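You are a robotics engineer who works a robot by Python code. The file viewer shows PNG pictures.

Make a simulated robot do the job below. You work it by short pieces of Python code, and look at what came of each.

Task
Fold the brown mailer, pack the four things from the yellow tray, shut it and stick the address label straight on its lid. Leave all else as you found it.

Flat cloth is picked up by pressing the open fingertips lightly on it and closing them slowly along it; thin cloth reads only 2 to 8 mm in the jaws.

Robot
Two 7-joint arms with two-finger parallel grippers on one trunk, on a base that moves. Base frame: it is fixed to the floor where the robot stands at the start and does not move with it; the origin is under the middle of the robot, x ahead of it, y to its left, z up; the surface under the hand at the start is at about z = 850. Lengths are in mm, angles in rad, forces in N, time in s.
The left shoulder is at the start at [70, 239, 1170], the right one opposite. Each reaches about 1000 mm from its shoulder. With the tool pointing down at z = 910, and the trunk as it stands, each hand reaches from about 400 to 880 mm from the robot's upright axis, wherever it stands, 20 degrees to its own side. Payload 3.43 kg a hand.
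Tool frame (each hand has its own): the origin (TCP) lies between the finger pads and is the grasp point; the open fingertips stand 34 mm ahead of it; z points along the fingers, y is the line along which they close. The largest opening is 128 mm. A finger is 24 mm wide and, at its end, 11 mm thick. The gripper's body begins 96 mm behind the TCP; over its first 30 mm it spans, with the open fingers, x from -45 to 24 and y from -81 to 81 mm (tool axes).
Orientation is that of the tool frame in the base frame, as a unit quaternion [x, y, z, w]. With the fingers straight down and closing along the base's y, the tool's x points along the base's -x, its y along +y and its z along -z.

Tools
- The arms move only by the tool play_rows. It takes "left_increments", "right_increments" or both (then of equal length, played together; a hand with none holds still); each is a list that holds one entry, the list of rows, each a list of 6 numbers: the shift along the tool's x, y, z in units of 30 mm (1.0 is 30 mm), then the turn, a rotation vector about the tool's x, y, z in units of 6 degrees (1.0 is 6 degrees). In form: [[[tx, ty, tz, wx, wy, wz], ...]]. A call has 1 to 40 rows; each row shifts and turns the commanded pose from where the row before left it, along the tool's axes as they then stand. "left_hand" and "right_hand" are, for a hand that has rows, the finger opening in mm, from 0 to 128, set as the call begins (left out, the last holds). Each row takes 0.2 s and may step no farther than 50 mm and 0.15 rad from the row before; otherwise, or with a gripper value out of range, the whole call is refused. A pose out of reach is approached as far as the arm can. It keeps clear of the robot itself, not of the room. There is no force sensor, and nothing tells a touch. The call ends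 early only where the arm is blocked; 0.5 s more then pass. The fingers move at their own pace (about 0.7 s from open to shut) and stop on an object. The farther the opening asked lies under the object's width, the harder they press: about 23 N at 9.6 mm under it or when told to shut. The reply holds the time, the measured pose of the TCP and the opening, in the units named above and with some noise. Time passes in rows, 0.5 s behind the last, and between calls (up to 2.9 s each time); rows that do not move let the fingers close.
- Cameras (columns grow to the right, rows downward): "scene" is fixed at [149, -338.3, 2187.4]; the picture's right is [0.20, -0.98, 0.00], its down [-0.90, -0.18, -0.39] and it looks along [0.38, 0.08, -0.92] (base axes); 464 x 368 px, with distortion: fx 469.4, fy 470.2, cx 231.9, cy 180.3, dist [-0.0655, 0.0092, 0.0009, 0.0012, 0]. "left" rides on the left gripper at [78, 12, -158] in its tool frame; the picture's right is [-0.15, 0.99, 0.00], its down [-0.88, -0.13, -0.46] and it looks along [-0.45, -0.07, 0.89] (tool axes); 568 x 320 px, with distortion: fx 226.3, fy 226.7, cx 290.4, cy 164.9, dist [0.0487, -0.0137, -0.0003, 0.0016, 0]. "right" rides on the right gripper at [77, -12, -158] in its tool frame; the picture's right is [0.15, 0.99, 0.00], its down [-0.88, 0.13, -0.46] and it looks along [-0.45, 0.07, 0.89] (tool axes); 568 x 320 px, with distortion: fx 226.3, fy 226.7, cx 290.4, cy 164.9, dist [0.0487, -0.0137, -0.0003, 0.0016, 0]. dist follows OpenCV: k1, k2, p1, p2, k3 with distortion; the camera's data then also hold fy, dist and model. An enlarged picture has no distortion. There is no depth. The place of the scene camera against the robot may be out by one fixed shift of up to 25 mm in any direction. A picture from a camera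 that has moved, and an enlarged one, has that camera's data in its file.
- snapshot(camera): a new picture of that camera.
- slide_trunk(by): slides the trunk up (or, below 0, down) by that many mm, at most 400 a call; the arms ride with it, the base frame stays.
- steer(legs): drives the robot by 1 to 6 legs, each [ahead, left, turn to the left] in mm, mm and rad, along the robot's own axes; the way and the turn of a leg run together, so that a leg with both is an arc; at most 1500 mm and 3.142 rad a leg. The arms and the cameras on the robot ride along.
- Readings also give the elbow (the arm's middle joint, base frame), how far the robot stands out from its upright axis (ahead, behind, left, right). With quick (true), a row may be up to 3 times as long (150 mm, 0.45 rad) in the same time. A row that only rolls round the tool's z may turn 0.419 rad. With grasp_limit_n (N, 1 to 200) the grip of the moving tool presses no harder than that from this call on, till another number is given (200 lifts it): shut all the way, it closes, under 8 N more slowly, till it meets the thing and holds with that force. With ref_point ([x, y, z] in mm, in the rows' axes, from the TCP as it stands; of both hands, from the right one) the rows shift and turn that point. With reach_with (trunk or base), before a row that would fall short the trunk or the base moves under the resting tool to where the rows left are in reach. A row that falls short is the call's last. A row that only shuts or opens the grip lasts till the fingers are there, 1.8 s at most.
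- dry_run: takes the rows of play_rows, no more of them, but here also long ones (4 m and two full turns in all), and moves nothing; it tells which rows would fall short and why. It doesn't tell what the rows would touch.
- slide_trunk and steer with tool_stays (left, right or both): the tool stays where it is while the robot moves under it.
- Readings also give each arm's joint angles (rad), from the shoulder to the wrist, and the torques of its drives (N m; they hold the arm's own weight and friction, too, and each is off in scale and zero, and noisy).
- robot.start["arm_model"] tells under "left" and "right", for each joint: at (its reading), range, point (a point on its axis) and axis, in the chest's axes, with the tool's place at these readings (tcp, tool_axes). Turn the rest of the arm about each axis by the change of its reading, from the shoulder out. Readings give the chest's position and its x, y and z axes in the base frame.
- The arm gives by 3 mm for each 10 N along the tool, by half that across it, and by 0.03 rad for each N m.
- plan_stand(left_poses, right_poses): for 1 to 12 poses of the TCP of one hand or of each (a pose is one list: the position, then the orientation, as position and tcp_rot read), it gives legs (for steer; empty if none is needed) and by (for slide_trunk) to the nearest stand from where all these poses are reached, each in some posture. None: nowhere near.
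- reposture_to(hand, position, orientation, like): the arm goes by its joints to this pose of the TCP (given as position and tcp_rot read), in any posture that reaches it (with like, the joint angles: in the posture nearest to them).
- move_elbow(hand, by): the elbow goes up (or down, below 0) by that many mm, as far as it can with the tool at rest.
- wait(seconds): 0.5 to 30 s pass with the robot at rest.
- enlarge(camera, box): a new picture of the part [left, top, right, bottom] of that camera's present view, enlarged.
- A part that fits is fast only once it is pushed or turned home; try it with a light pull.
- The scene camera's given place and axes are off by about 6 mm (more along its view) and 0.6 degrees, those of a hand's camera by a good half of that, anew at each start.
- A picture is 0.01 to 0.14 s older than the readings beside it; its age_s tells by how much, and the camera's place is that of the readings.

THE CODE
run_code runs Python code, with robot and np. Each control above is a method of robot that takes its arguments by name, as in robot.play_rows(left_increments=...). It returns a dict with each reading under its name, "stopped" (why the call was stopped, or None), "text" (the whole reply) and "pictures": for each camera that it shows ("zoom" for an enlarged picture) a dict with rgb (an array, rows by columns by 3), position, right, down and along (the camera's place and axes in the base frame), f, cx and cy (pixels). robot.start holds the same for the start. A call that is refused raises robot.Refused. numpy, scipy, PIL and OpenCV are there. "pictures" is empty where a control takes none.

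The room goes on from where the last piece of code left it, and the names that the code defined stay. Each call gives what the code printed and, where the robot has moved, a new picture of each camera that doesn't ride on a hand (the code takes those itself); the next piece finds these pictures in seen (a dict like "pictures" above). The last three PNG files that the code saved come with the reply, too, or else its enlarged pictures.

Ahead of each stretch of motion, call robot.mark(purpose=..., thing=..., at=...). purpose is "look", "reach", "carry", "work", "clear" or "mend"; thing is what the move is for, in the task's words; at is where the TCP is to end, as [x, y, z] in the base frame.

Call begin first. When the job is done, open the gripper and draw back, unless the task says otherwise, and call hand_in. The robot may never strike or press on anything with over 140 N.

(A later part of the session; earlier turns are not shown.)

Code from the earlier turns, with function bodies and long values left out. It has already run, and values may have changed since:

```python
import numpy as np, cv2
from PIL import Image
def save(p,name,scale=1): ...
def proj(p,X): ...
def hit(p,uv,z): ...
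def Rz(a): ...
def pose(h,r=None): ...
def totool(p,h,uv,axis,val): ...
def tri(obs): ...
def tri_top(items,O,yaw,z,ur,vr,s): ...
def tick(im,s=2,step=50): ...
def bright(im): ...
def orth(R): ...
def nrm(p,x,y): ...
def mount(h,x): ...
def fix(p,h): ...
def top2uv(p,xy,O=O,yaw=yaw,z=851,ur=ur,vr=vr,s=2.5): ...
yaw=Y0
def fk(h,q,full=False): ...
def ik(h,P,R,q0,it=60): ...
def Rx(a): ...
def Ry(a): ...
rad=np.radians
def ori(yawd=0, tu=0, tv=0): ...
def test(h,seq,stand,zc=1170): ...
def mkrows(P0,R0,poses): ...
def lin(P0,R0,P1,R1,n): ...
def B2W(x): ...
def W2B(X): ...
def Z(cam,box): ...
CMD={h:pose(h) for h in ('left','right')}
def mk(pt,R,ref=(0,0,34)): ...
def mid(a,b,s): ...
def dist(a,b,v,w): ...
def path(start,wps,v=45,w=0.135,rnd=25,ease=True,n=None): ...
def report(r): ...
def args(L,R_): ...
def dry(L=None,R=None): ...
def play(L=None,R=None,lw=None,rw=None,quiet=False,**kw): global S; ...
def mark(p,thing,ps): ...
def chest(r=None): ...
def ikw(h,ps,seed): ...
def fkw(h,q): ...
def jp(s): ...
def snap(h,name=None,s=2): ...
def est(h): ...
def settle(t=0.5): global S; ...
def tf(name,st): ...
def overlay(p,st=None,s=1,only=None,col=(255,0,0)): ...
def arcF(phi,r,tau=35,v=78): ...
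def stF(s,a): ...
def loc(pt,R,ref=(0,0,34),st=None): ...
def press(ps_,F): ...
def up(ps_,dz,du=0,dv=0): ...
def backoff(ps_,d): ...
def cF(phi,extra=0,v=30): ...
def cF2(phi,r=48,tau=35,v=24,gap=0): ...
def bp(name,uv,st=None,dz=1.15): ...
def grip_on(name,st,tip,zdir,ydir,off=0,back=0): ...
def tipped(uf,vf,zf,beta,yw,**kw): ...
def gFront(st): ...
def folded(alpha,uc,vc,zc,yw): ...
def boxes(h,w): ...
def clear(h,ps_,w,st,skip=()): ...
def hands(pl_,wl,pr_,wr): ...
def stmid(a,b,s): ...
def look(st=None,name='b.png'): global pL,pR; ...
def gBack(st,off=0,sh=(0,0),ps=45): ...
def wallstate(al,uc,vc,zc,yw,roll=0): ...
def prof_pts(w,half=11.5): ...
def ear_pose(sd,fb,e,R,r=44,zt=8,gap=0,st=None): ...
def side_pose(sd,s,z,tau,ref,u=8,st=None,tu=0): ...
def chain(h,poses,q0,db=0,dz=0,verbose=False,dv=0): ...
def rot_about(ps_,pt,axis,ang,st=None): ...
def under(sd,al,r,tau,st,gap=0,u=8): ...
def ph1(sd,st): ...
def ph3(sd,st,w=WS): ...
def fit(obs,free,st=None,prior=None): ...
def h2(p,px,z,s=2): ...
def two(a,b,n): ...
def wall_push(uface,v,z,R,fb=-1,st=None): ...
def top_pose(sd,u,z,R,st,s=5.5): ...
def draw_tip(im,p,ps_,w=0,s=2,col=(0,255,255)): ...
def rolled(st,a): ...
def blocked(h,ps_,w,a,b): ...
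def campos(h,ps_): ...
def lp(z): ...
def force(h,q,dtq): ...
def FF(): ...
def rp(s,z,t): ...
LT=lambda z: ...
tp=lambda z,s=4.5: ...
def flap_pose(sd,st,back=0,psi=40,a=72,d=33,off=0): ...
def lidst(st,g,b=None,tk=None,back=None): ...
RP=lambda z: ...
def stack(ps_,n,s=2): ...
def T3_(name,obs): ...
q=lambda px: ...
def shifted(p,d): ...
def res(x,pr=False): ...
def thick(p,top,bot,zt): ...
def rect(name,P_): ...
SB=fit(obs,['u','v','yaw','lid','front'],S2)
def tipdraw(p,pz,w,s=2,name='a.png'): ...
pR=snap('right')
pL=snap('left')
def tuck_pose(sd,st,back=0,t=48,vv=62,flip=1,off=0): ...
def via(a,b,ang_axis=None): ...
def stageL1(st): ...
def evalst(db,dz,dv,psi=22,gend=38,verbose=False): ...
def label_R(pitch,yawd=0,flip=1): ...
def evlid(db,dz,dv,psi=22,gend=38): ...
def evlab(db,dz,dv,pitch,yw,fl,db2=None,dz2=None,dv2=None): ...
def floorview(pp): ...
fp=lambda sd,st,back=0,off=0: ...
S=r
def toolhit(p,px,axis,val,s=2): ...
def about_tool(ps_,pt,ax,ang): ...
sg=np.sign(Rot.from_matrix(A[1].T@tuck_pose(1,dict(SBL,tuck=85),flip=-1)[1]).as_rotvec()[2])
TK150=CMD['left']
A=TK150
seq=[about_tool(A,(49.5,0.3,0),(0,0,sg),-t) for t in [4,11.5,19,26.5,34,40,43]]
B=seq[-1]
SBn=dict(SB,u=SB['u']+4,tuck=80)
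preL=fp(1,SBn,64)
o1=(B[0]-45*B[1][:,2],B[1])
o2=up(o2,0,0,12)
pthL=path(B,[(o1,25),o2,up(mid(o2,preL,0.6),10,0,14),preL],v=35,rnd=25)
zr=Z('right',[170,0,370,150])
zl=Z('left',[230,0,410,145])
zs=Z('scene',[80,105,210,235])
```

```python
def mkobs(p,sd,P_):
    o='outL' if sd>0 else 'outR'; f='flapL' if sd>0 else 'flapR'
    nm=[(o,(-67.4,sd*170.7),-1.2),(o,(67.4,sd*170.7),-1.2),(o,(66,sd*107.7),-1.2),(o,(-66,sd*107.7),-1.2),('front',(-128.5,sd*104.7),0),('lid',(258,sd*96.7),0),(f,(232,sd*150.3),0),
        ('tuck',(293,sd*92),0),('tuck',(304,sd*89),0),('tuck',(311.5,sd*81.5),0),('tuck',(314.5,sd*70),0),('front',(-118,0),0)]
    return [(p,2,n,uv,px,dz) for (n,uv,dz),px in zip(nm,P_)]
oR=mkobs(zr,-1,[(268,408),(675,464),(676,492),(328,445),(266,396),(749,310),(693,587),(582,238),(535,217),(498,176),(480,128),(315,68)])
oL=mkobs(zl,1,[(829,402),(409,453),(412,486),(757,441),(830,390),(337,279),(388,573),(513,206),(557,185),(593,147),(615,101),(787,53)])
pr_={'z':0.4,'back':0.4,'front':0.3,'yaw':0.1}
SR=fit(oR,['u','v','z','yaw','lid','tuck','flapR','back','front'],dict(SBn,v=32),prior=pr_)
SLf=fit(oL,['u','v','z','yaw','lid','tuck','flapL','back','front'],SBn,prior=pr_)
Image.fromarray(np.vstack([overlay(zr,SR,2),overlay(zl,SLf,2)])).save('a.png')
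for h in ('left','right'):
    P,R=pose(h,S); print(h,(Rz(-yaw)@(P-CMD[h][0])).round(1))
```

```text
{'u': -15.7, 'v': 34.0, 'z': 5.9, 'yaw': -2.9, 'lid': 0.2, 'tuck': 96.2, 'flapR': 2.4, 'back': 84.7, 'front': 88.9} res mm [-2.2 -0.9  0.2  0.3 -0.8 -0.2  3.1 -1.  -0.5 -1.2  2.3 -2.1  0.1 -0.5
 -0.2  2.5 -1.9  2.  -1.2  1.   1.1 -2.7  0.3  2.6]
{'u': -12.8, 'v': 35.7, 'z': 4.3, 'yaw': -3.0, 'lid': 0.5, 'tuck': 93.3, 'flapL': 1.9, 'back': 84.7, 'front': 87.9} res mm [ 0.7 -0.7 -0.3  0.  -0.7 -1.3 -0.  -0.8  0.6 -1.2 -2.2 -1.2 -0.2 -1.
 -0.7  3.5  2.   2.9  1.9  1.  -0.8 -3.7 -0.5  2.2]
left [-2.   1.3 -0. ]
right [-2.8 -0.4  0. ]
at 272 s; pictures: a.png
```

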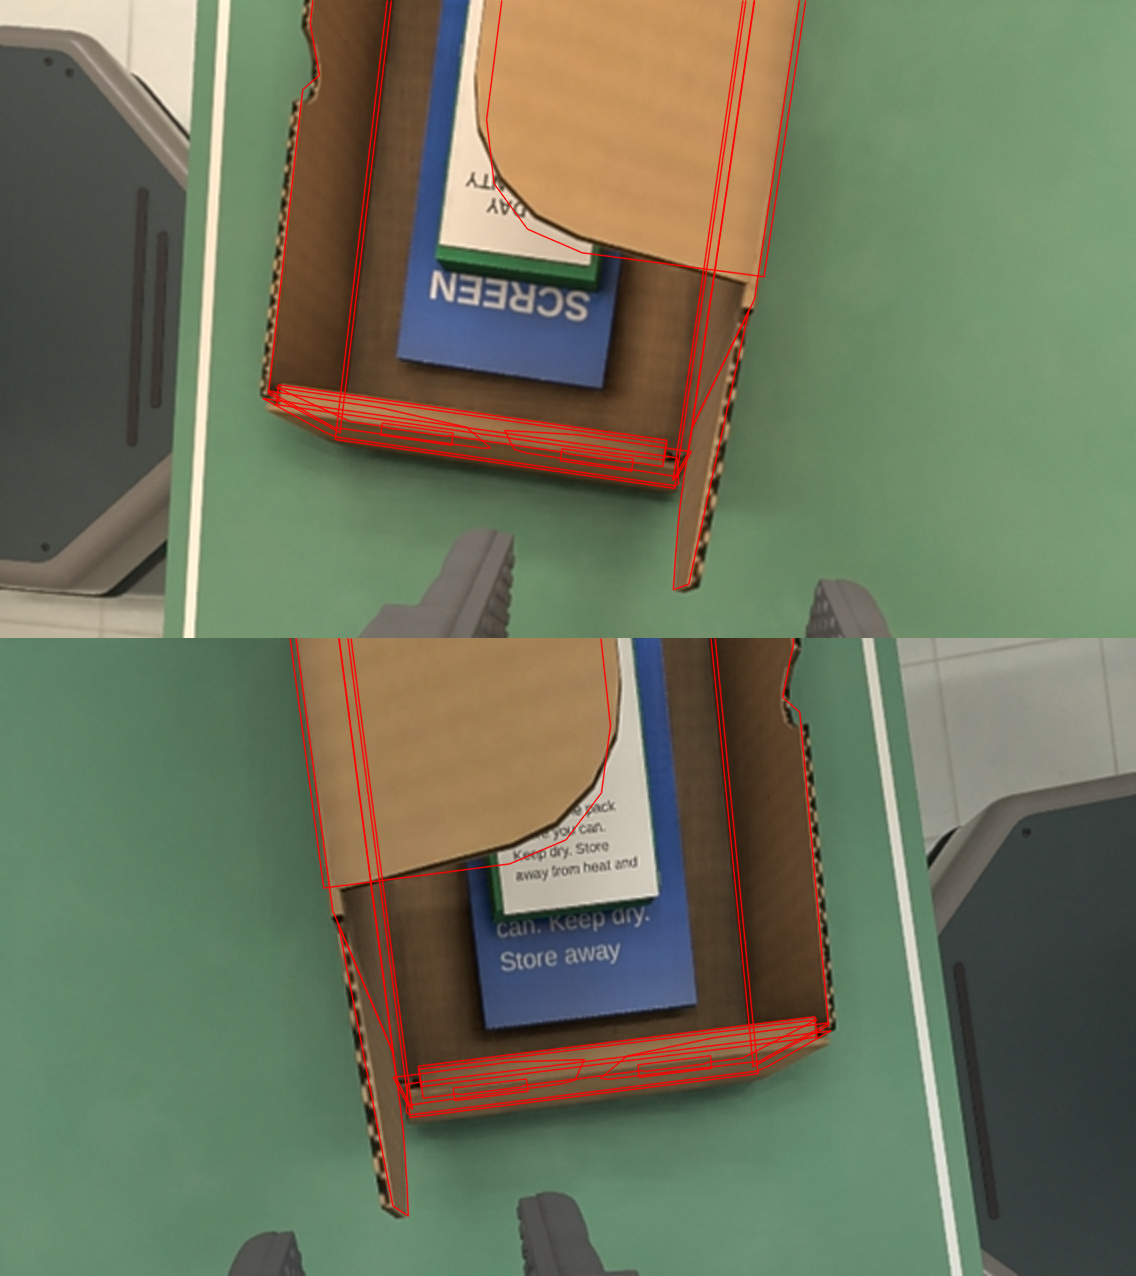

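```python
keep=[0,1,2,4,5,6]
pr_={'z':1.0,'back':1,'front':0.3,'yaw':0.3}
SR=fit([oR[i] for i in keep],['u','v','z','yaw','lid','flapR','front'],dict(SBn,v=32),prior=pr_)
SLf=fit([oL[i] for i in keep],['u','v','z','yaw','lid','flapL','front'],SBn,prior=pr_)
oS=[(zs,2,'front',(-128.5,104.7),(191,441),0),(zs,2,'front',(-128.5,-104.7),(516,676),0),(zs,2,'lid',(258,96.7),(340,118),0),(zs,2,'lid',(258,-96.7),(654,326),0),(zs,2,'flapL',(232,150.3),(267,93),0),(zs,2,'outR',(-66,-107.7),(542,711),-1.2),(zs,2,'outL',(67.4,170.7),(358,249),-1.2)]
SS=fit(oS,['u','v','z','yaw','lid','front'],SBn,prior={'z':0.3,'front':0.3})
for t in (70,75,80,85,90,95):
    e=[(proj(zs,B2W(bp('tuck',(314.5,v_),dict(SS,tuck=t),0)))[0]+.5)*2-.5 for v_ in (60,-60)]
    n_=np.array([-(e[1]-e[0])[1],(e[1]-e[0])[0]]); n_/=np.linalg.norm(n_)
    print(t,np.round(e).tolist(),[round(float((np.array(p_)-e[0])@n_),1) for p_ in ((330,232),(420,294),(510,358))])
Image.fromarray(overlay(zs,dict(SS,tuck=80),2,only=['tuck','lid','flapL','flapR','front'])).save('a.png')
```

```text
{'u': -15.6, 'v': 34.1, 'z': 1.1, 'yaw': -2.9, 'lid': 1.0, 'flapR': 1.0, 'front': 87.4} res mm [ 0.1  0.2  0.3  1.  -0.7  0.4  0.  -0.3  0.1 -0.9  0.1 -0.4]
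{'u': -13.2, 'v': 36.0, 'z': 1.3, 'yaw': -3.0, 'lid': 1.1, 'flapL': 0.3, 'front': 87.7} res mm [-0.1  0.2  0.3  0.9 -0.2 -0.5  0.  -0.3  0.   0.1 -0.1 -0.4]
{'u': -21.9, 'v': 17.8, 'z': 7.5, 'yaw': -2.4, 'lid': 0.8, 'front': 88.4} res mm [ 1.2  2.5 -1.7 -2.7  0.4  0.7  1.5  0.7 -0.1  0.4 -1.1 -0.7 -0.2 -0.7]
70 [[319.0, 213.0], [519.0, 347.0]] [9.6, 11.0, 14.1]
75 [[318.0, 220.0], [518.0, 354.0]] [3.2, 4.6, 7.6]
80 [[319.0, 227.0], [518.0, 361.0]] [-2.4, -1.0, 1.9]
85 [[320.0, 234.0], [518.0, 367.0]] [-7.1, -5.8, -2.9]
90 [[321.0, 239.0], [519.0, 372.0]] [-10.9, -9.7, -6.8]
95 [[323.0, 244.0], [520.0, 377.0]] [-13.9, -12.7, -9.9]
at 272 s; pictures: a.png
```

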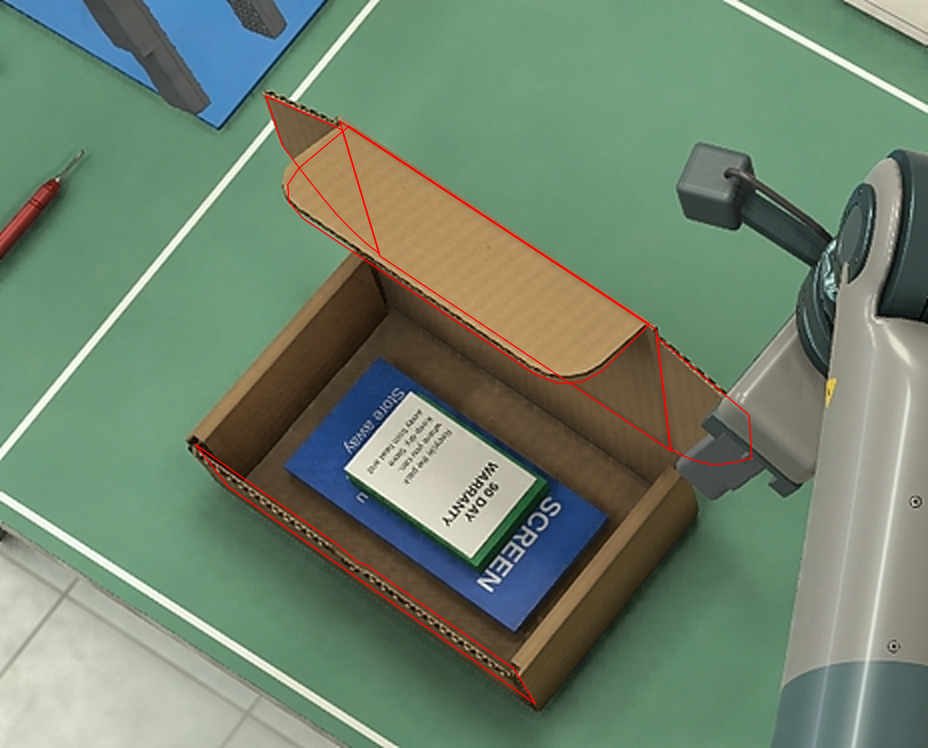

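```python
SQ=dict(SBn,u=-12.0,v=34.6,yaw=-2.95,lid=1.0,tuck=79,z=1.2,front=87.5); g0=SQ['back']+SQ['lid']-90
PSI=24
GL,GR=fp(1,SQ),fp(-1,SQ)
bs=[3,9,16,23,30,37,44,51,58,65,72,79,86,91,94]
sL=[fp(1,lidst(SQ,g0,b)) for b in bs]; sR=[fp(-1,lidst(SQ,g0,b)) for b in bs]
gs=[-2,3,9,16,23,30,35,38]
cL=[fp(1,lidst(SQ,g,94)) for g in gs]; cR=[fp(-1,lidst(SQ,g,94)) for g in gs]
print([clear('left',p_,2.4,lidst(SQ,g0,b),skip=('flapL',))[0] for p_,b in list(zip(sL,bs))[::2]])
print([clear('left',p_,2.4,lidst(SQ,g,94),skip=('flapL','tuck'))[0] for p_,g in zip(cL,gs)])
aL=path(CMD['left'],[GL],v=20); aR=path(CMD['right'],[GR],v=20,n=len(aL))
print(chain('left',aL+sL+cL,S['left_joint angles']),chain('right',aR+sR+cR,S['right_joint angles']))
ok=dry(L=aL+sL+cL,R=aR+sR+cR)
```

```text
[(27.9, 'tip+', 'lid'), (27.9, 'tip+', 'lid'), (27.9, 'tip+', 'lid'), (27.9, 'tip+', 'lid'), (24.7, 'shank+', 'tuck'), (16.4, 'shank+', 'tuck'), (7.0, 'shank+', 'tuck'), (3.5, 'shank+', 'tuck')]
[(27.0, 'tip+', 'lid'), (27.0, 'tip+', 'lid'), (27.0, 'tip+', 'lid'), (27.0, 'tip+', 'lid'), (27.0, 'tip+', 'lid'), (22.1, 'tip-', 'inL'), (15.6, 'tip-', 'inL'), (11.6, 'tip-', 'inL')]
(0.0, 0.13, 215, 424, array([ 1.64530204,  0.26023983, -1.97404169,  2.0508636 , -2.73301513,
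        1.56466167,  2.04214469])) (9.7, 0.02, 215, -386, array([ 1.60241975,  0.67436577, -1.96151342,  2.25556769, -2.84234   ,
        1.53989586,  1.94416235]))
dry: every row is in reach
at 272 s; pictures: scene
```

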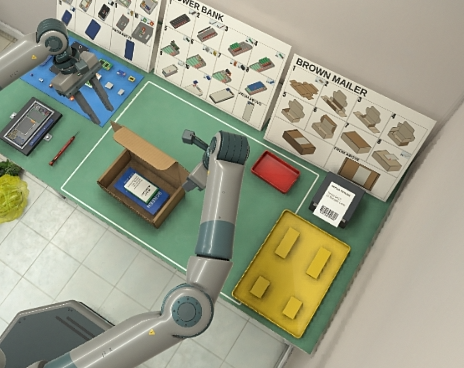

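```python
mark('reach','mailer lid flaps',GL)
play(L=aL,R=aR,lw=32,rw=32,quiet=True)
r=play(L=[GL],R=[GR],lw=0,rw=0,grasp_limit_n=14); print(r['left_width'],r['right_width'])
if r['left_width']<5 and r['right_width']<5:
    mark('work','mailer lid flaps',sL[-1])
    play(L=sL,R=sR)
look(lidst(SQ,g0,94),'a.png')
```

```text
left tip [ 69.9 170.  126.2] meas-cmd [-1.4  2.8  0.8] [0.003 0.003 0.001] w 2.5 q [1.532, 0.244, -1.26, 0.874, -1.405, 1.606, -0.963] tq [33.9, -0.5, 7.49, 0.62, 0.4, -0.35, 0.28] elbow [-204.  437.  314.]
right tip [  52.7 -107.   126.4] meas-cmd [-4.5 -1.3  0.9] [ 0.007  0.001 -0.002] w 2.4 q [1.571, 0.609, -1.395, 1.059, -1.253, 1.571, -1.023] tq [26.64, 0.63, 12.36, 1.05, 0.47, 0.18, 0.03] elbow [-256. -333.  326.]
t 277.0 stopped None chest z 1173.1
2.5 2.4
left tip [ 27.2 127.6 129.6] meas-cmd [-2.4  1.   1. ] [-0.001 -0.006  0.009] w 2.5 q [1.62, 0.239, -1.473, 1.499, -1.871, 1.581, 1.264] tq [29.14, -0.93, 9.0, -1.65, -0.02, -0.24, 0.25] elbow [-207.  434.  344.]
right tip [ 16.5 -60.3 129.3] meas-cmd [-3.5  0.7  0.7] [ 0.004 -0.009  0.   ] w 2.4 q [1.71, 0.614, -1.606, 1.728, -1.791, 1.484, 1.251] tq [26.1, -0.61, 15.99, -0.38, -0.15, -0.49, -0.08] elbow [-257. -336.  373.]
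t 280.4 stopped None chest z 1173.6
at 280 s; pictures: scene, a.png
```

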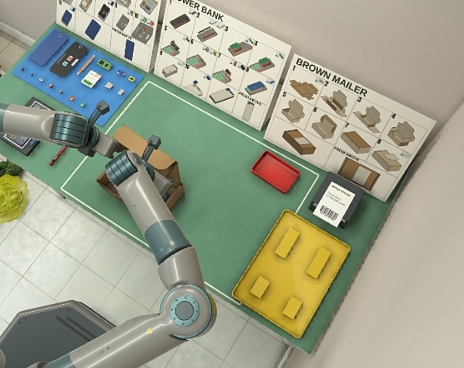

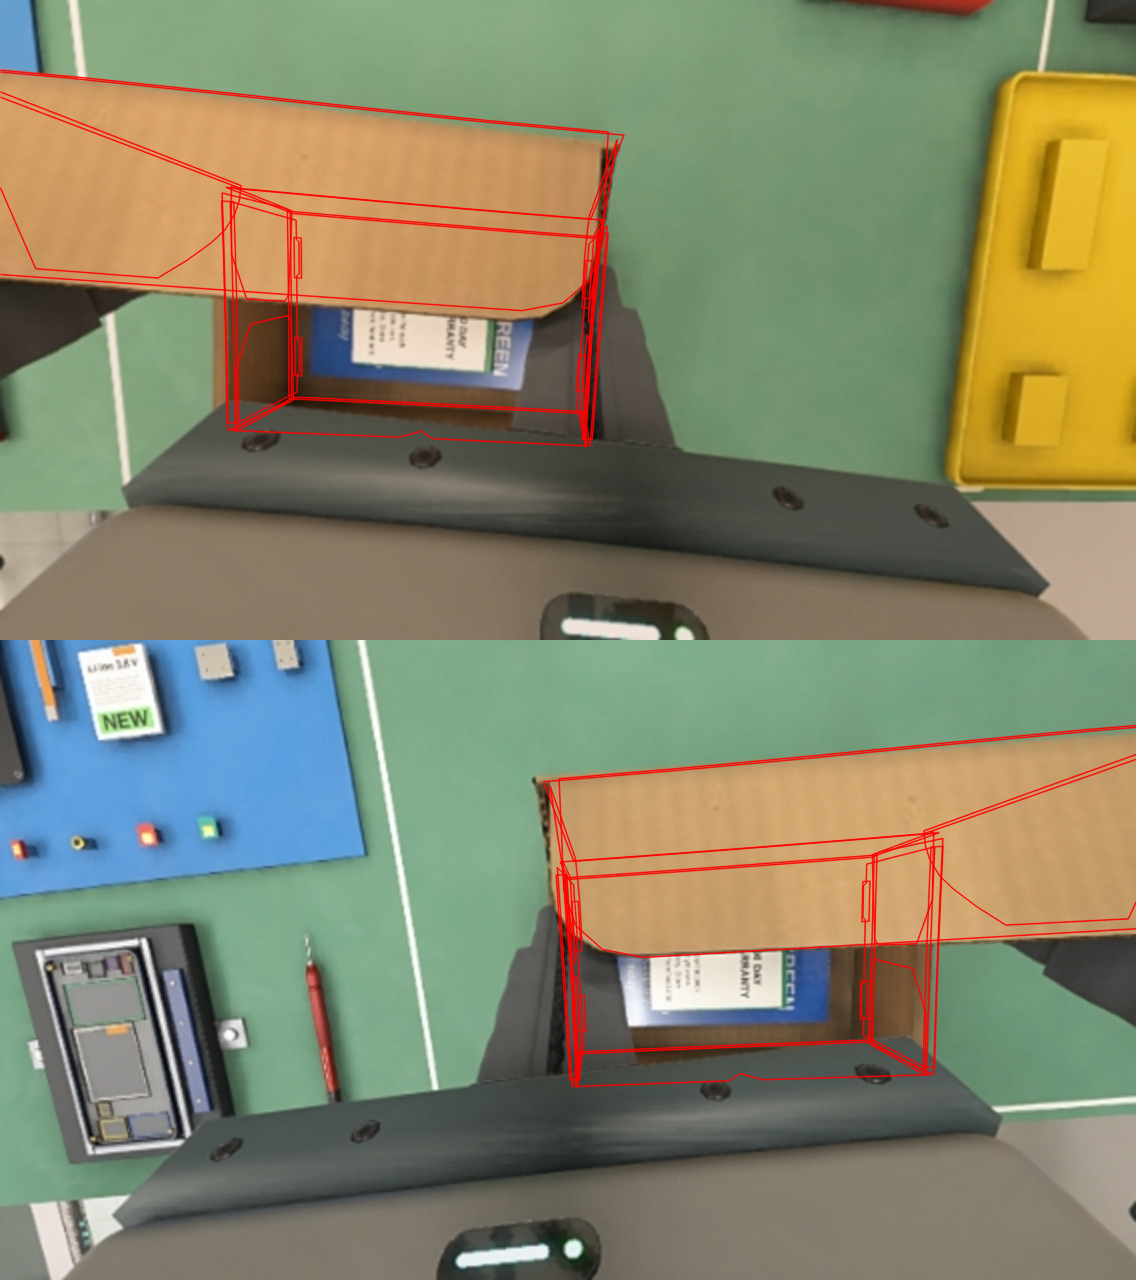

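```python
zr=Z('right',[230,50,370,200]); zl=Z('left',[210,50,350,200])
Image.fromarray(np.vstack([cv2.resize(bright(x['rgb']),None,fx=2,fy=2,interpolation=cv2.INTER_CUBIC) for x in (zr,zl)])).save('a.png')
zs=Z('scene',[80,105,210,235]); Image.fromarray(overlay(zs,lidst(dict(SS,tuck=79),g0,94),2)).save('b.png')
```

```text
at 280 s; pictures: a.png, b.png
```

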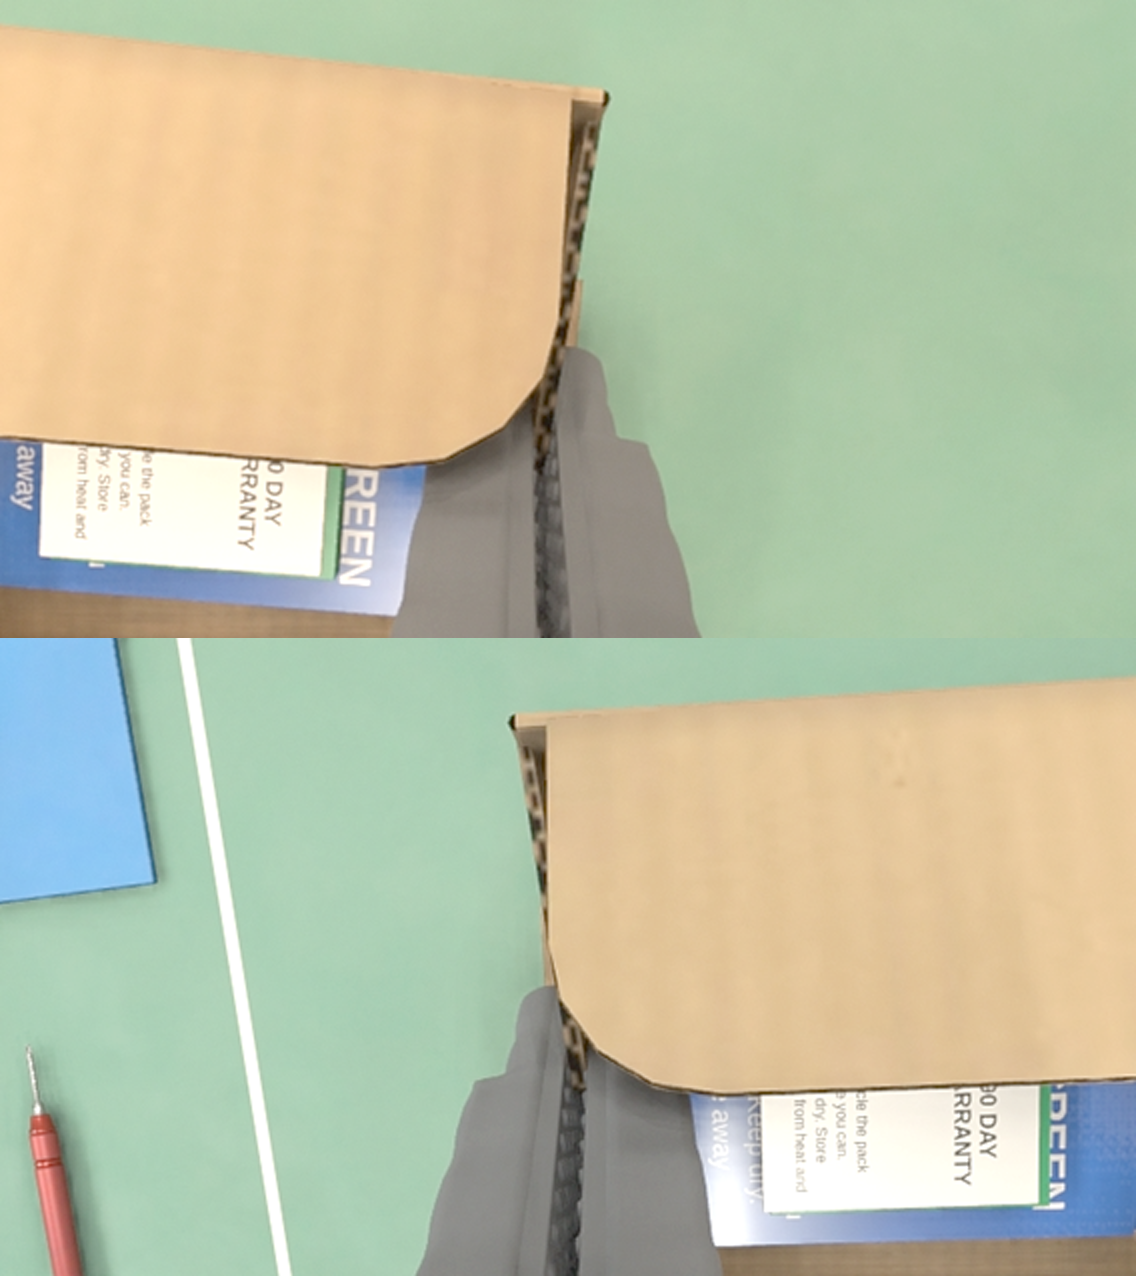

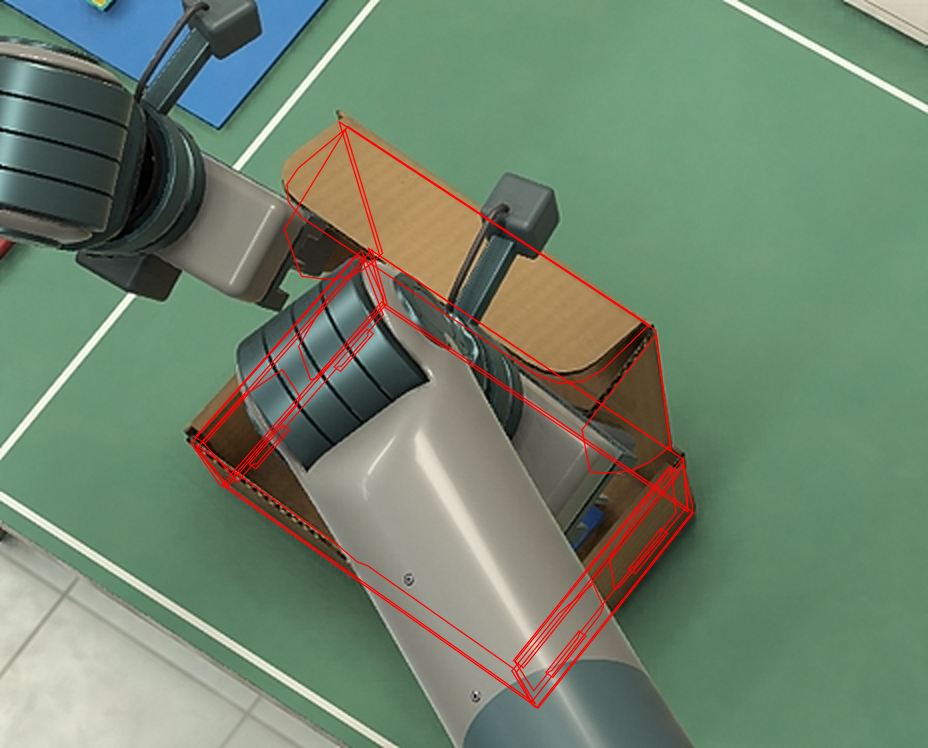

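```python
gs=[-2,3,9,16,23,29,34,36]
cL=[fp(1,lidst(SQ,g,94)) for g in gs]; cR=[fp(-1,lidst(SQ,g,94)) for g in gs]
mark('work','mailer lid',cL[-1])
if dry(L=cL,R=cR): play(L=cL,R=cR)
look(lidst(dict(SQ,v=38),36,94),'a.png')
zs=Z('scene',[80,105,210,235]); Image.fromarray(overlay(zs,lidst(dict(SS,tuck=79),36,94),2)).save('b.png')
```

```text
dry: every row is in reach
left tip [ -7.4 130.3  89.4] meas-cmd [-3.4  2.2 -1.1] [-0.002 -0.003 -0.002] w 2.5 q [1.482, 0.319, -1.756, 2.07, -2.78, 1.649, 1.834] tq [26.11, -1.74, 9.04, -1.35, -0.82, 0.06, 0.15] elbow [-214.  469.  278.]
right tip [-16.5 -59.   92. ] meas-cmd [-2.8  0.3  1.4] [ 0.    -0.007 -0.001] w 2.4 q [1.506, 0.705, -1.805, 2.272, -2.836, 1.58, 1.827] tq [18.87, -0.19, 10.45, 2.96, -0.38, 0.01, 0.01] elbow [-277. -369.  292.]
t 282.3 stopped None chest z 1174.2
at 282 s; pictures: scene, a.png, b.png
```

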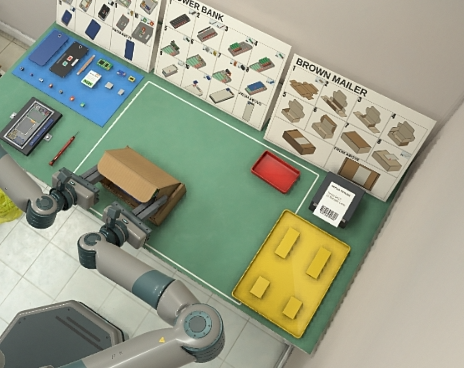

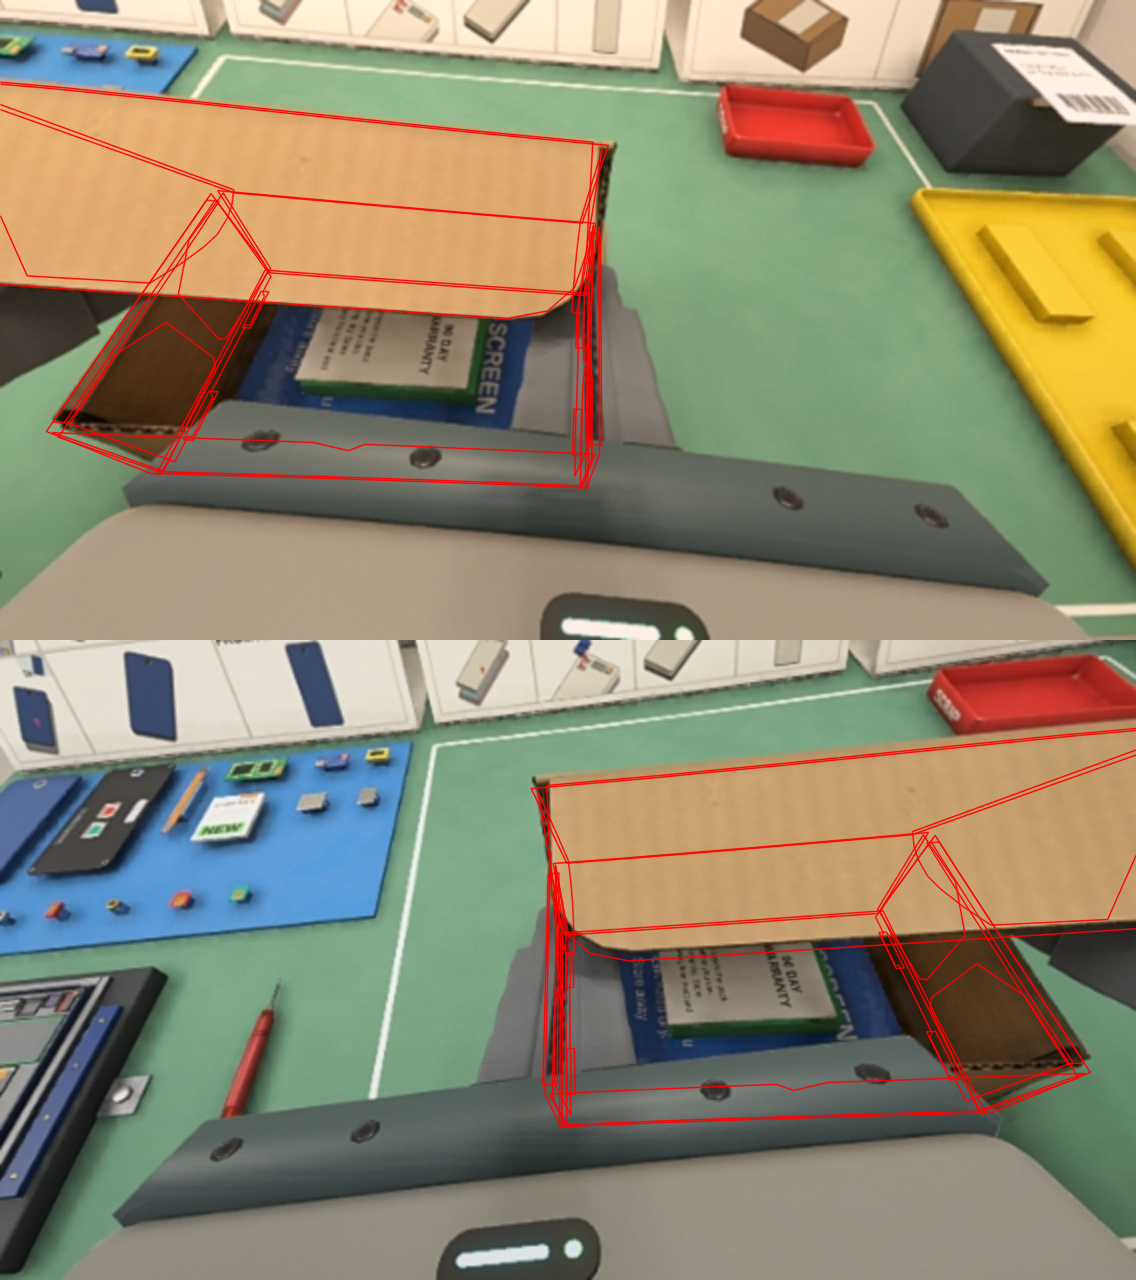

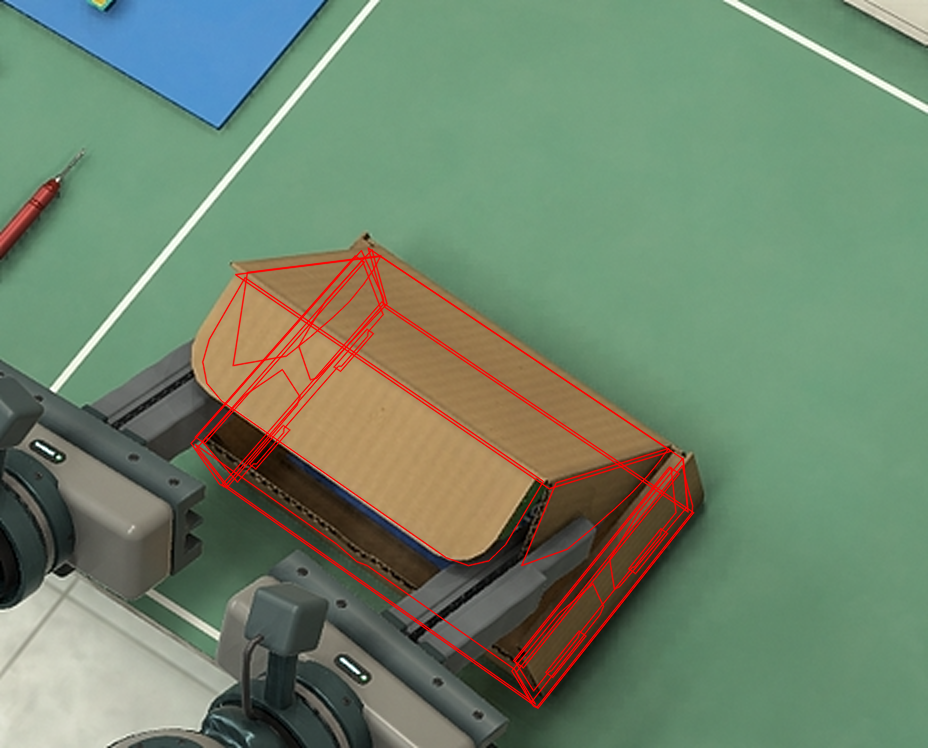

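```python
zs=Z('scene',[92,140,196,232]); save(dict(zs,rgb=bright(zs['rgb'])),'a.png',2.5)
zr=Z('right',[0,130,200,260]); zl=Z('left',[400,120,568,250])
Image.fromarray(np.vstack([cv2.resize(bright(x['rgb']),None,fx=2,fy=2,interpolation=cv2.INTER_CUBIC) for x in (zr,zl)])).save('b.png')
```

```text
at 282 s; pictures: a.png, b.png
```

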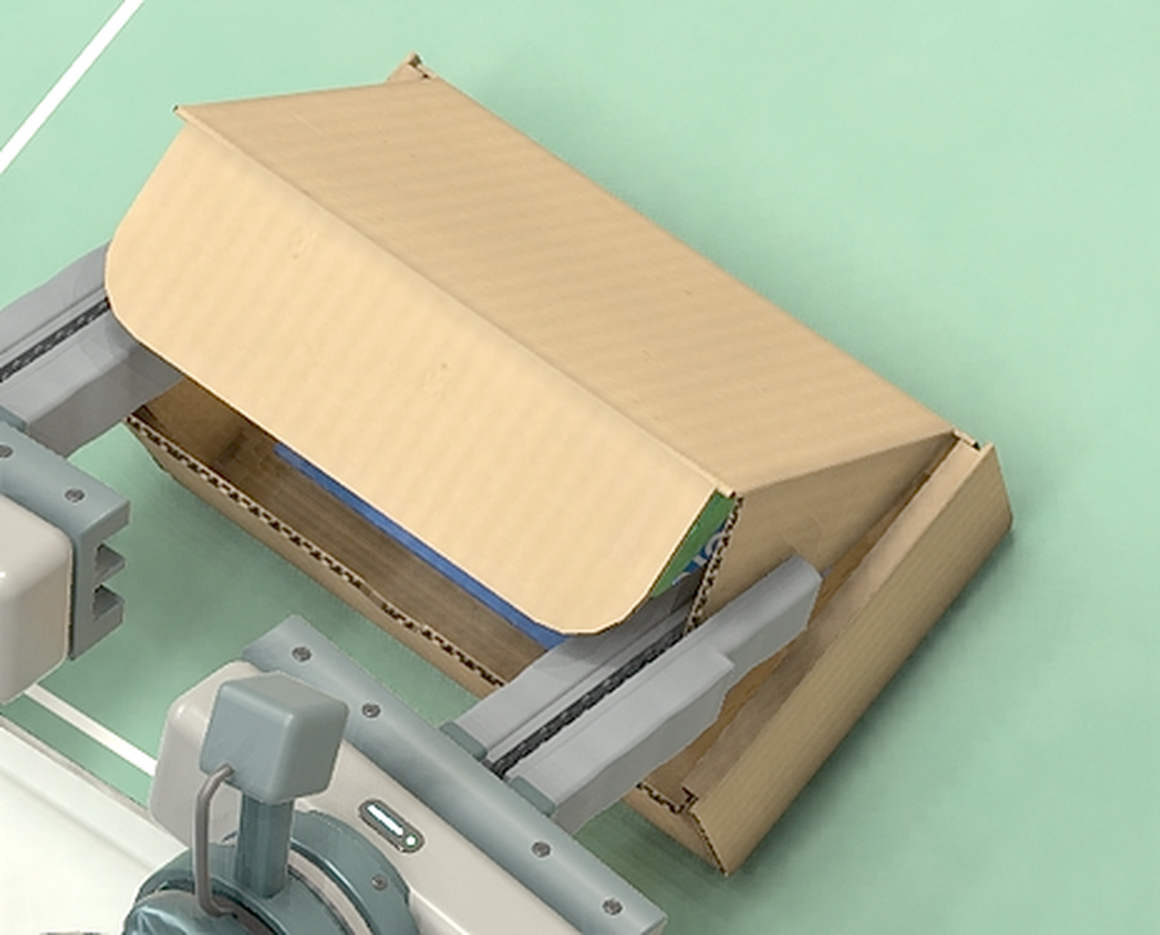

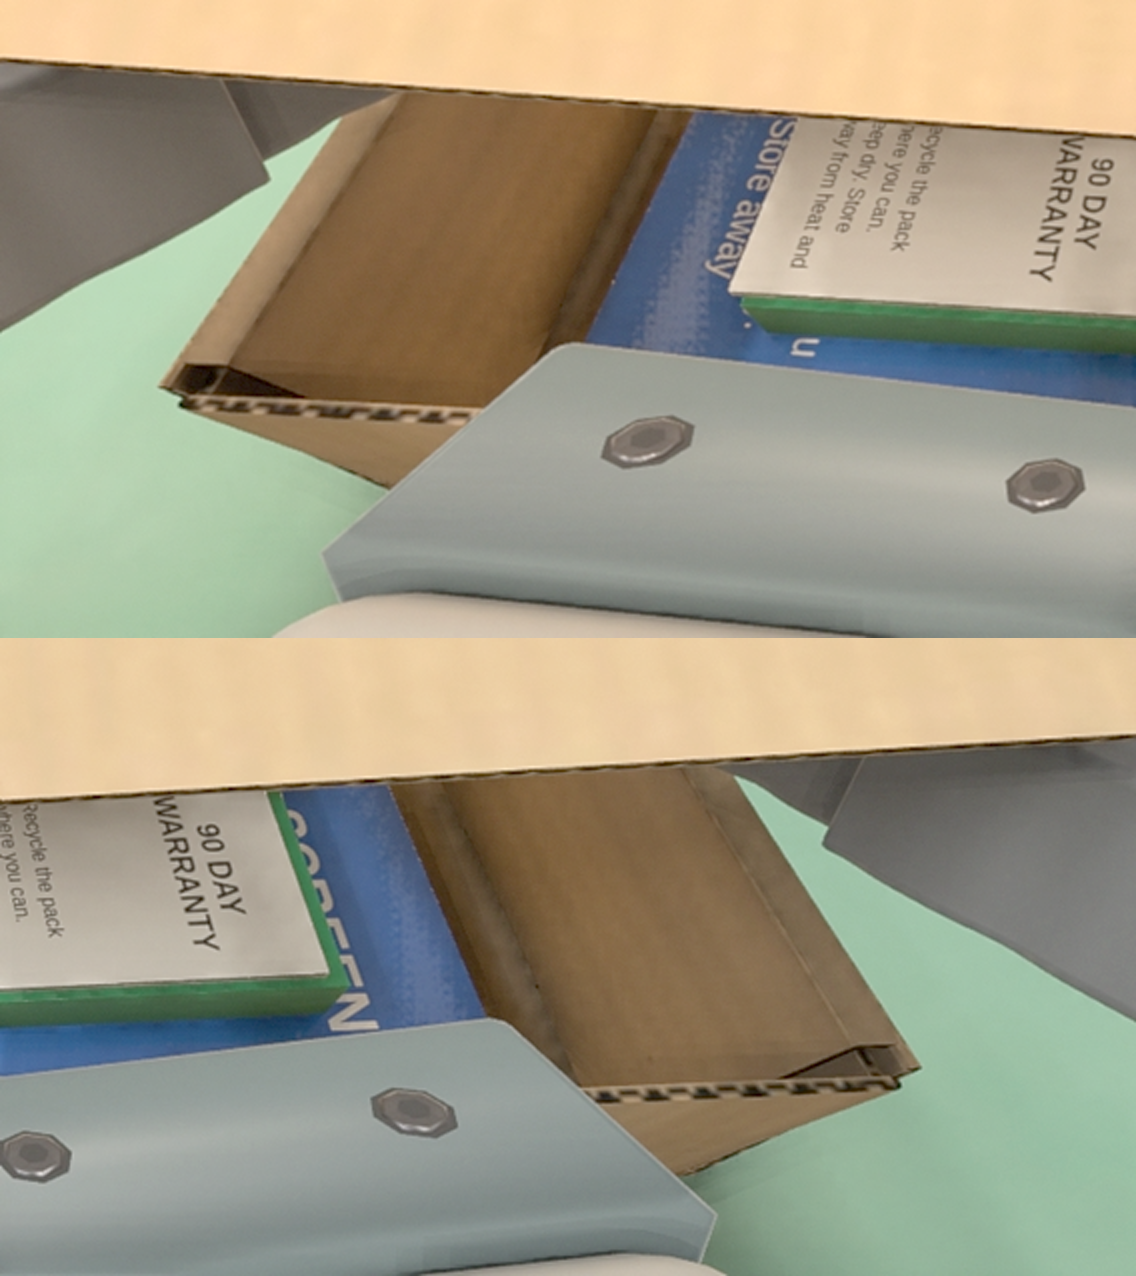

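```python
oS=[(zs,2.5,'outR',(67.4,-170.7),(996,446),-1.2),(zs,2.5,'outR',(66,-107.7),(1013,527),-1.2),(zs,2.5,'outR',(-66,-107.7),(729,875),-1.2),(zs,2.5,'outR',(-67.4,-170.7),(696,806),-1.2),
(zs,2.5,'front',(-128.5,104.7),(129,421),0),(zs,2.5,'outL',(67.4,170.7),(412,54),-1.2),(zs,2.5,'lid',(258,96.7),(177,108),0),(zs,2.5,'lid',(258,-96.7),(733,494),0),(zs,2.5,'lid',(128.7,96.7),(436,80),-1.2),(zs,2.5,'lid',(128.7,-96.7),(953,432),-1.2),(zs,2.5,'front',(-128.5,-104.7),(683,808),0)]
s0=lidst(dict(SS,tuck=79),36,94)
SS2=fit(oS,['u','v','z','yaw','pitch','lid','back','front'],s0,prior={'z':0.3,'pitch':0.2,'front':0.2})
print('gamma',SS2['back']+SS2['lid']-90, 'was',{k:round(SS[k],1) for k in ('u','v','z','yaw')})
oR=[(zr,2,'front',(-128.5,104.7),(182,402),0),(zr,2,'outL',(-67.4,170.7),(160,386),-1.2),(pR,2,'lid',(258,-96.7),(614,147),0),(zr,2,'stripL',(-63.3,177),(226,366),-1.2)]
oL=[(zl,2,'front',(-128.5,-104.7),(899,445),0),(zl,2,'outR',(-67.4,-170.7),(920,432),-1.2),(pL,2,'lid',(258,96.7),(534,779-640),0),(zl,2,'stripR',(-63.3,-177),(862,407),-1.2)]
s1=lidst(dict(SQ,v=36),36,94); s1.update(back=SS2['back'],lid=SS2['lid'],front=SS2['front'],pitch=SS2['pitch'])
SH=fit(oR+oL,['u','v','z','yaw','lid'],s1,prior={'z':0.3})
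```

```text
{'u': -12.7, 'v': 18.7, 'z': 8.2, 'yaw': -2.7, 'pitch': -1.2, 'lid': 31.5, 'back': 92.4, 'front': 87.0} res mm [-1.4 -0.1 -0.7 -0.4  2.2 -0.9  0.6  1.9 -2.5 -3.   0.4  0.4  1.1  0.9
  0.5 -0.2  0.5  1.  -0.5 -0.4 -0.2  0.7]
gamma 33.89778356982529 was {'u': -21.9, 'v': 17.8, 'z': 7.5, 'yaw': -2.4}
{'u': -5.6, 'v': 36.2, 'z': 1.9, 'yaw': -2.7, 'lid': 32.4} res mm [ 1.  -0.3  0.5  0.2  0.1 -2.  -1.4 -0.8 -0.5  0.3 -0.   0.2 -0.   2.
  0.7  0.4]
at 282 s; pictures: none, as the robot has not moved
```

```python
SK=dict(SQ,u=-2.5,v=35.0,yaw=-2.7,back=91.5,front=87,z=1.5,tuck=78,flapL=90,flapR=90); SK=lidst(SK,35,90)
def lid_push(st,g,a=105,vv=38,off=0,tu=0):
    s=lidst(st,g); return mk(bp('lid',(128.7+a,vv),s,-1.15-off),Rz(rad(st['yaw']))@ori(180,tu,0),(-11.3,0,33.8))
def tuck_push(st,g,tk,t=42,vv=-45,off=0,lean=40):
    s=lidst(st,g,None,tk); return mk(bp('tuck',(258+t,vv),s,-1.15-off),Rz(rad(st['yaw']))@ori(-180,-lean,0),(11.3,0,33.8))
A=CMD['left']; w1=backoff(A,54)
LP=lid_push(SK,35,off=6)
w2=up(mid(w1,LP,0.0),22,0,32); w2=(w2[0],mid(w1,LP,0.2)[1])
w3=mk(bp('lid',(128.7+122,105),SK,-32),mid(w1,LP,0.75)[1].T.T if False else Rz(-yaw)@mid(w1,LP,0.75)[1])
p1=path(A,[(w1,25)],v=25)
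p2=path(w1,[w2,w3,lid_push(SK,35,off=22),(LP,15)],v=40,rnd=20)
print(len(p1),len(p2),[clear('left',p_,14,SK,skip=('flapL',))[0] for p_ in p1]); print([clear('left',p_,4,SK)[0] for p_ in p2])
print(min(hands(p_,10,CMD['right'],2.4) for p_ in p1+p2))
print(chain('left',p1+p2,S['left_joint angles'])); dry(L=p1+p2)
A=CMD['right']; r1=backoff(A,54); TP=tuck_push(SK,53,78,off=3)
seqR=[r1,TP]+[tuck_push(SK,g,tk) for g,tk in ((56,88),(59,98),(62,106),(64,108))]
print(chain('right',seqR,S['right_joint angles'])); dry(R=seqR); print([W2B(p_[0]+34*p_[1][:,2]).round() for p_ in seqR])
```

```text
4 10 [(6.4, 'shank+', 'tuck'), (6.4, 'shank+', 'tuck'), (8.6, 'tip+', 'tuck'), (8.6, 'tip+', 'tuck')]
[(8.5, 'tip+', 'tuck'), (15.2, 'tip+', 'tuck'), (14.0, 'tip+', 'tuck'), (6.6, 'tip+', 'flapL'), (0.4, 'tip+', 'lid'), (8.3, 'tip+', 'lid'), (19.6, 'tip-', 'lid'), (20.7, 'tip-', 'lid'), (11.7, 'tip+', 'lid'), (5.9, 'tip+', 'lid')]
(36.4, 'body', 'body')
(0.0, 0.11, 229, 314, array([ 1.75548124, -0.02648781, -1.64691805,  0.90059268, -1.37547035,
        1.62240344,  0.87250811]))
dry: every row is in reach
(0.0, 0.09, 253, -369, array([ 1.60229458,  0.60504666, -1.7529286 ,  2.2357941 , -2.34475691,
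        1.5339718 ,  1.75259345]))
dry: every row is in reach
[array([-60., -55., 117.]), array([-86.,  -6., 110.]), array([-82.,  -6.,  96.]), array([-77.,  -7.,  85.]), array([-73.,  -7.,  77.]), array([-72.,  -7.,  72.])]
at 282 s; pictures: scene
```

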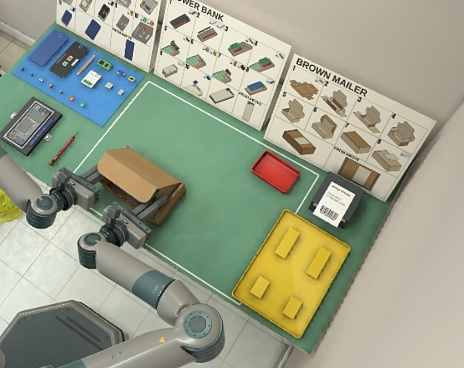

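```python
A=CMD['left']; w1=backoff(A,54)
w2=up(w1,24,0,36); w2=(w2[0],mid(w1,LP,0.2)[1]); w2=mk(W2B(w1[0]+34*w1[1][:,2])+np.array([3,38,22]),Rz(-yaw)@mid(w1,LP,0.15)[1])
w3=mk(bp('lid',(128.7+120,132),SK,-26),Rz(-yaw)@mid(w1,LP,0.75)[1])
pL_=path(A,[(w1,25),w2,w3,lid_push(SK,35,vv=45,off=20),(LP,15)],v=40,rnd=16)
print(len(pL_),[clear('left',p_,14,SK,skip=('flapL',) if i<4 else ())[0][0] for i,p_ in enumerate(pL_)])
mn=min(clear('left',p_,14,SK,skip=('flapL',) if i<4 else ())[0][0] for i,p_ in enumerate(pL_))
if mn>3 and dry(L=pL_):
    mark('reach','mailer lid',lid_push(SK,35))
    play(L=[A]+pL_,lw=14)
    look(SK,'a.png')
```

```text
13 [6.4, 6.4, 5.0, 16.3, 19.0, 15.8, 15.2, 15.4, 16.2, 16.1, 18.3, 10.6, 5.9]
dry: every row is in reach
left tip [ 20.5  73.3 153.4] meas-cmd [-0.1  1.3 -0.7] [ 0.002 -0.002  0.006] w 13.4 q [1.723, -0.003, -1.552, 0.955, -1.461, 1.67, 0.916] tq [32.3, 1.21, 7.64, -2.66, -0.28, -0.12, 0.16] elbow [-207.  329.  389.]
right tip [-17.8 -58.2  91.8] meas-cmd [-4.2  0.9  1.1] [ 0.004 -0.011  0.005] w 2.4 q [1.506, 0.709, -1.805, 2.279, -2.841, 1.578, 1.829] tq [17.97, 1.82, 10.42, 1.31, -0.53, 0.45, 0.09] elbow [-279. -370.  296.]
t 285.8 stopped None chest z 1174.1
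at 286 s; pictures: scene, a.png
```

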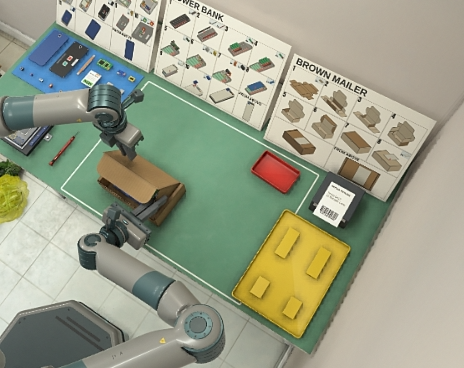

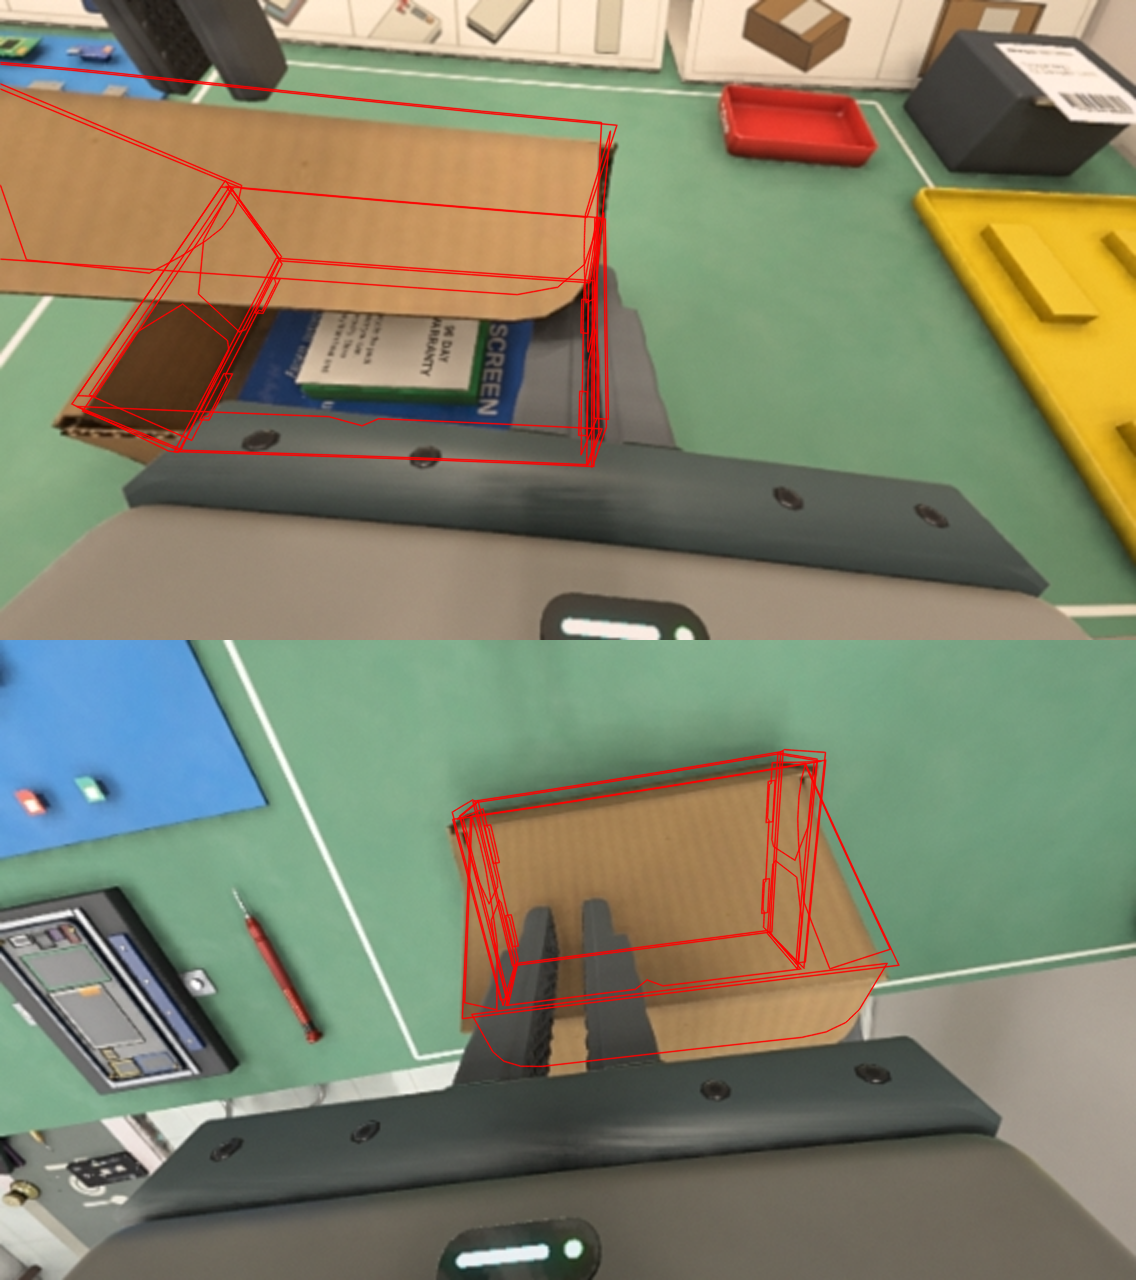

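```python
zl=Z('left',[205,40,465,210]); zr=Z('right',[0,0,330,250])
Image.fromarray(np.vstack([cv2.resize(bright(x['rgb']),None,fx=2,fy=2,interpolation=cv2.INTER_CUBIC) for x in (zr,zl)])).save('a.png')
zs=Z('scene',[92,140,196,232]); save(dict(zs,rgb=bright(zs['rgb'])),'b.png',2.5)
```

```text
at 286 s; pictures: a.png, b.png
```

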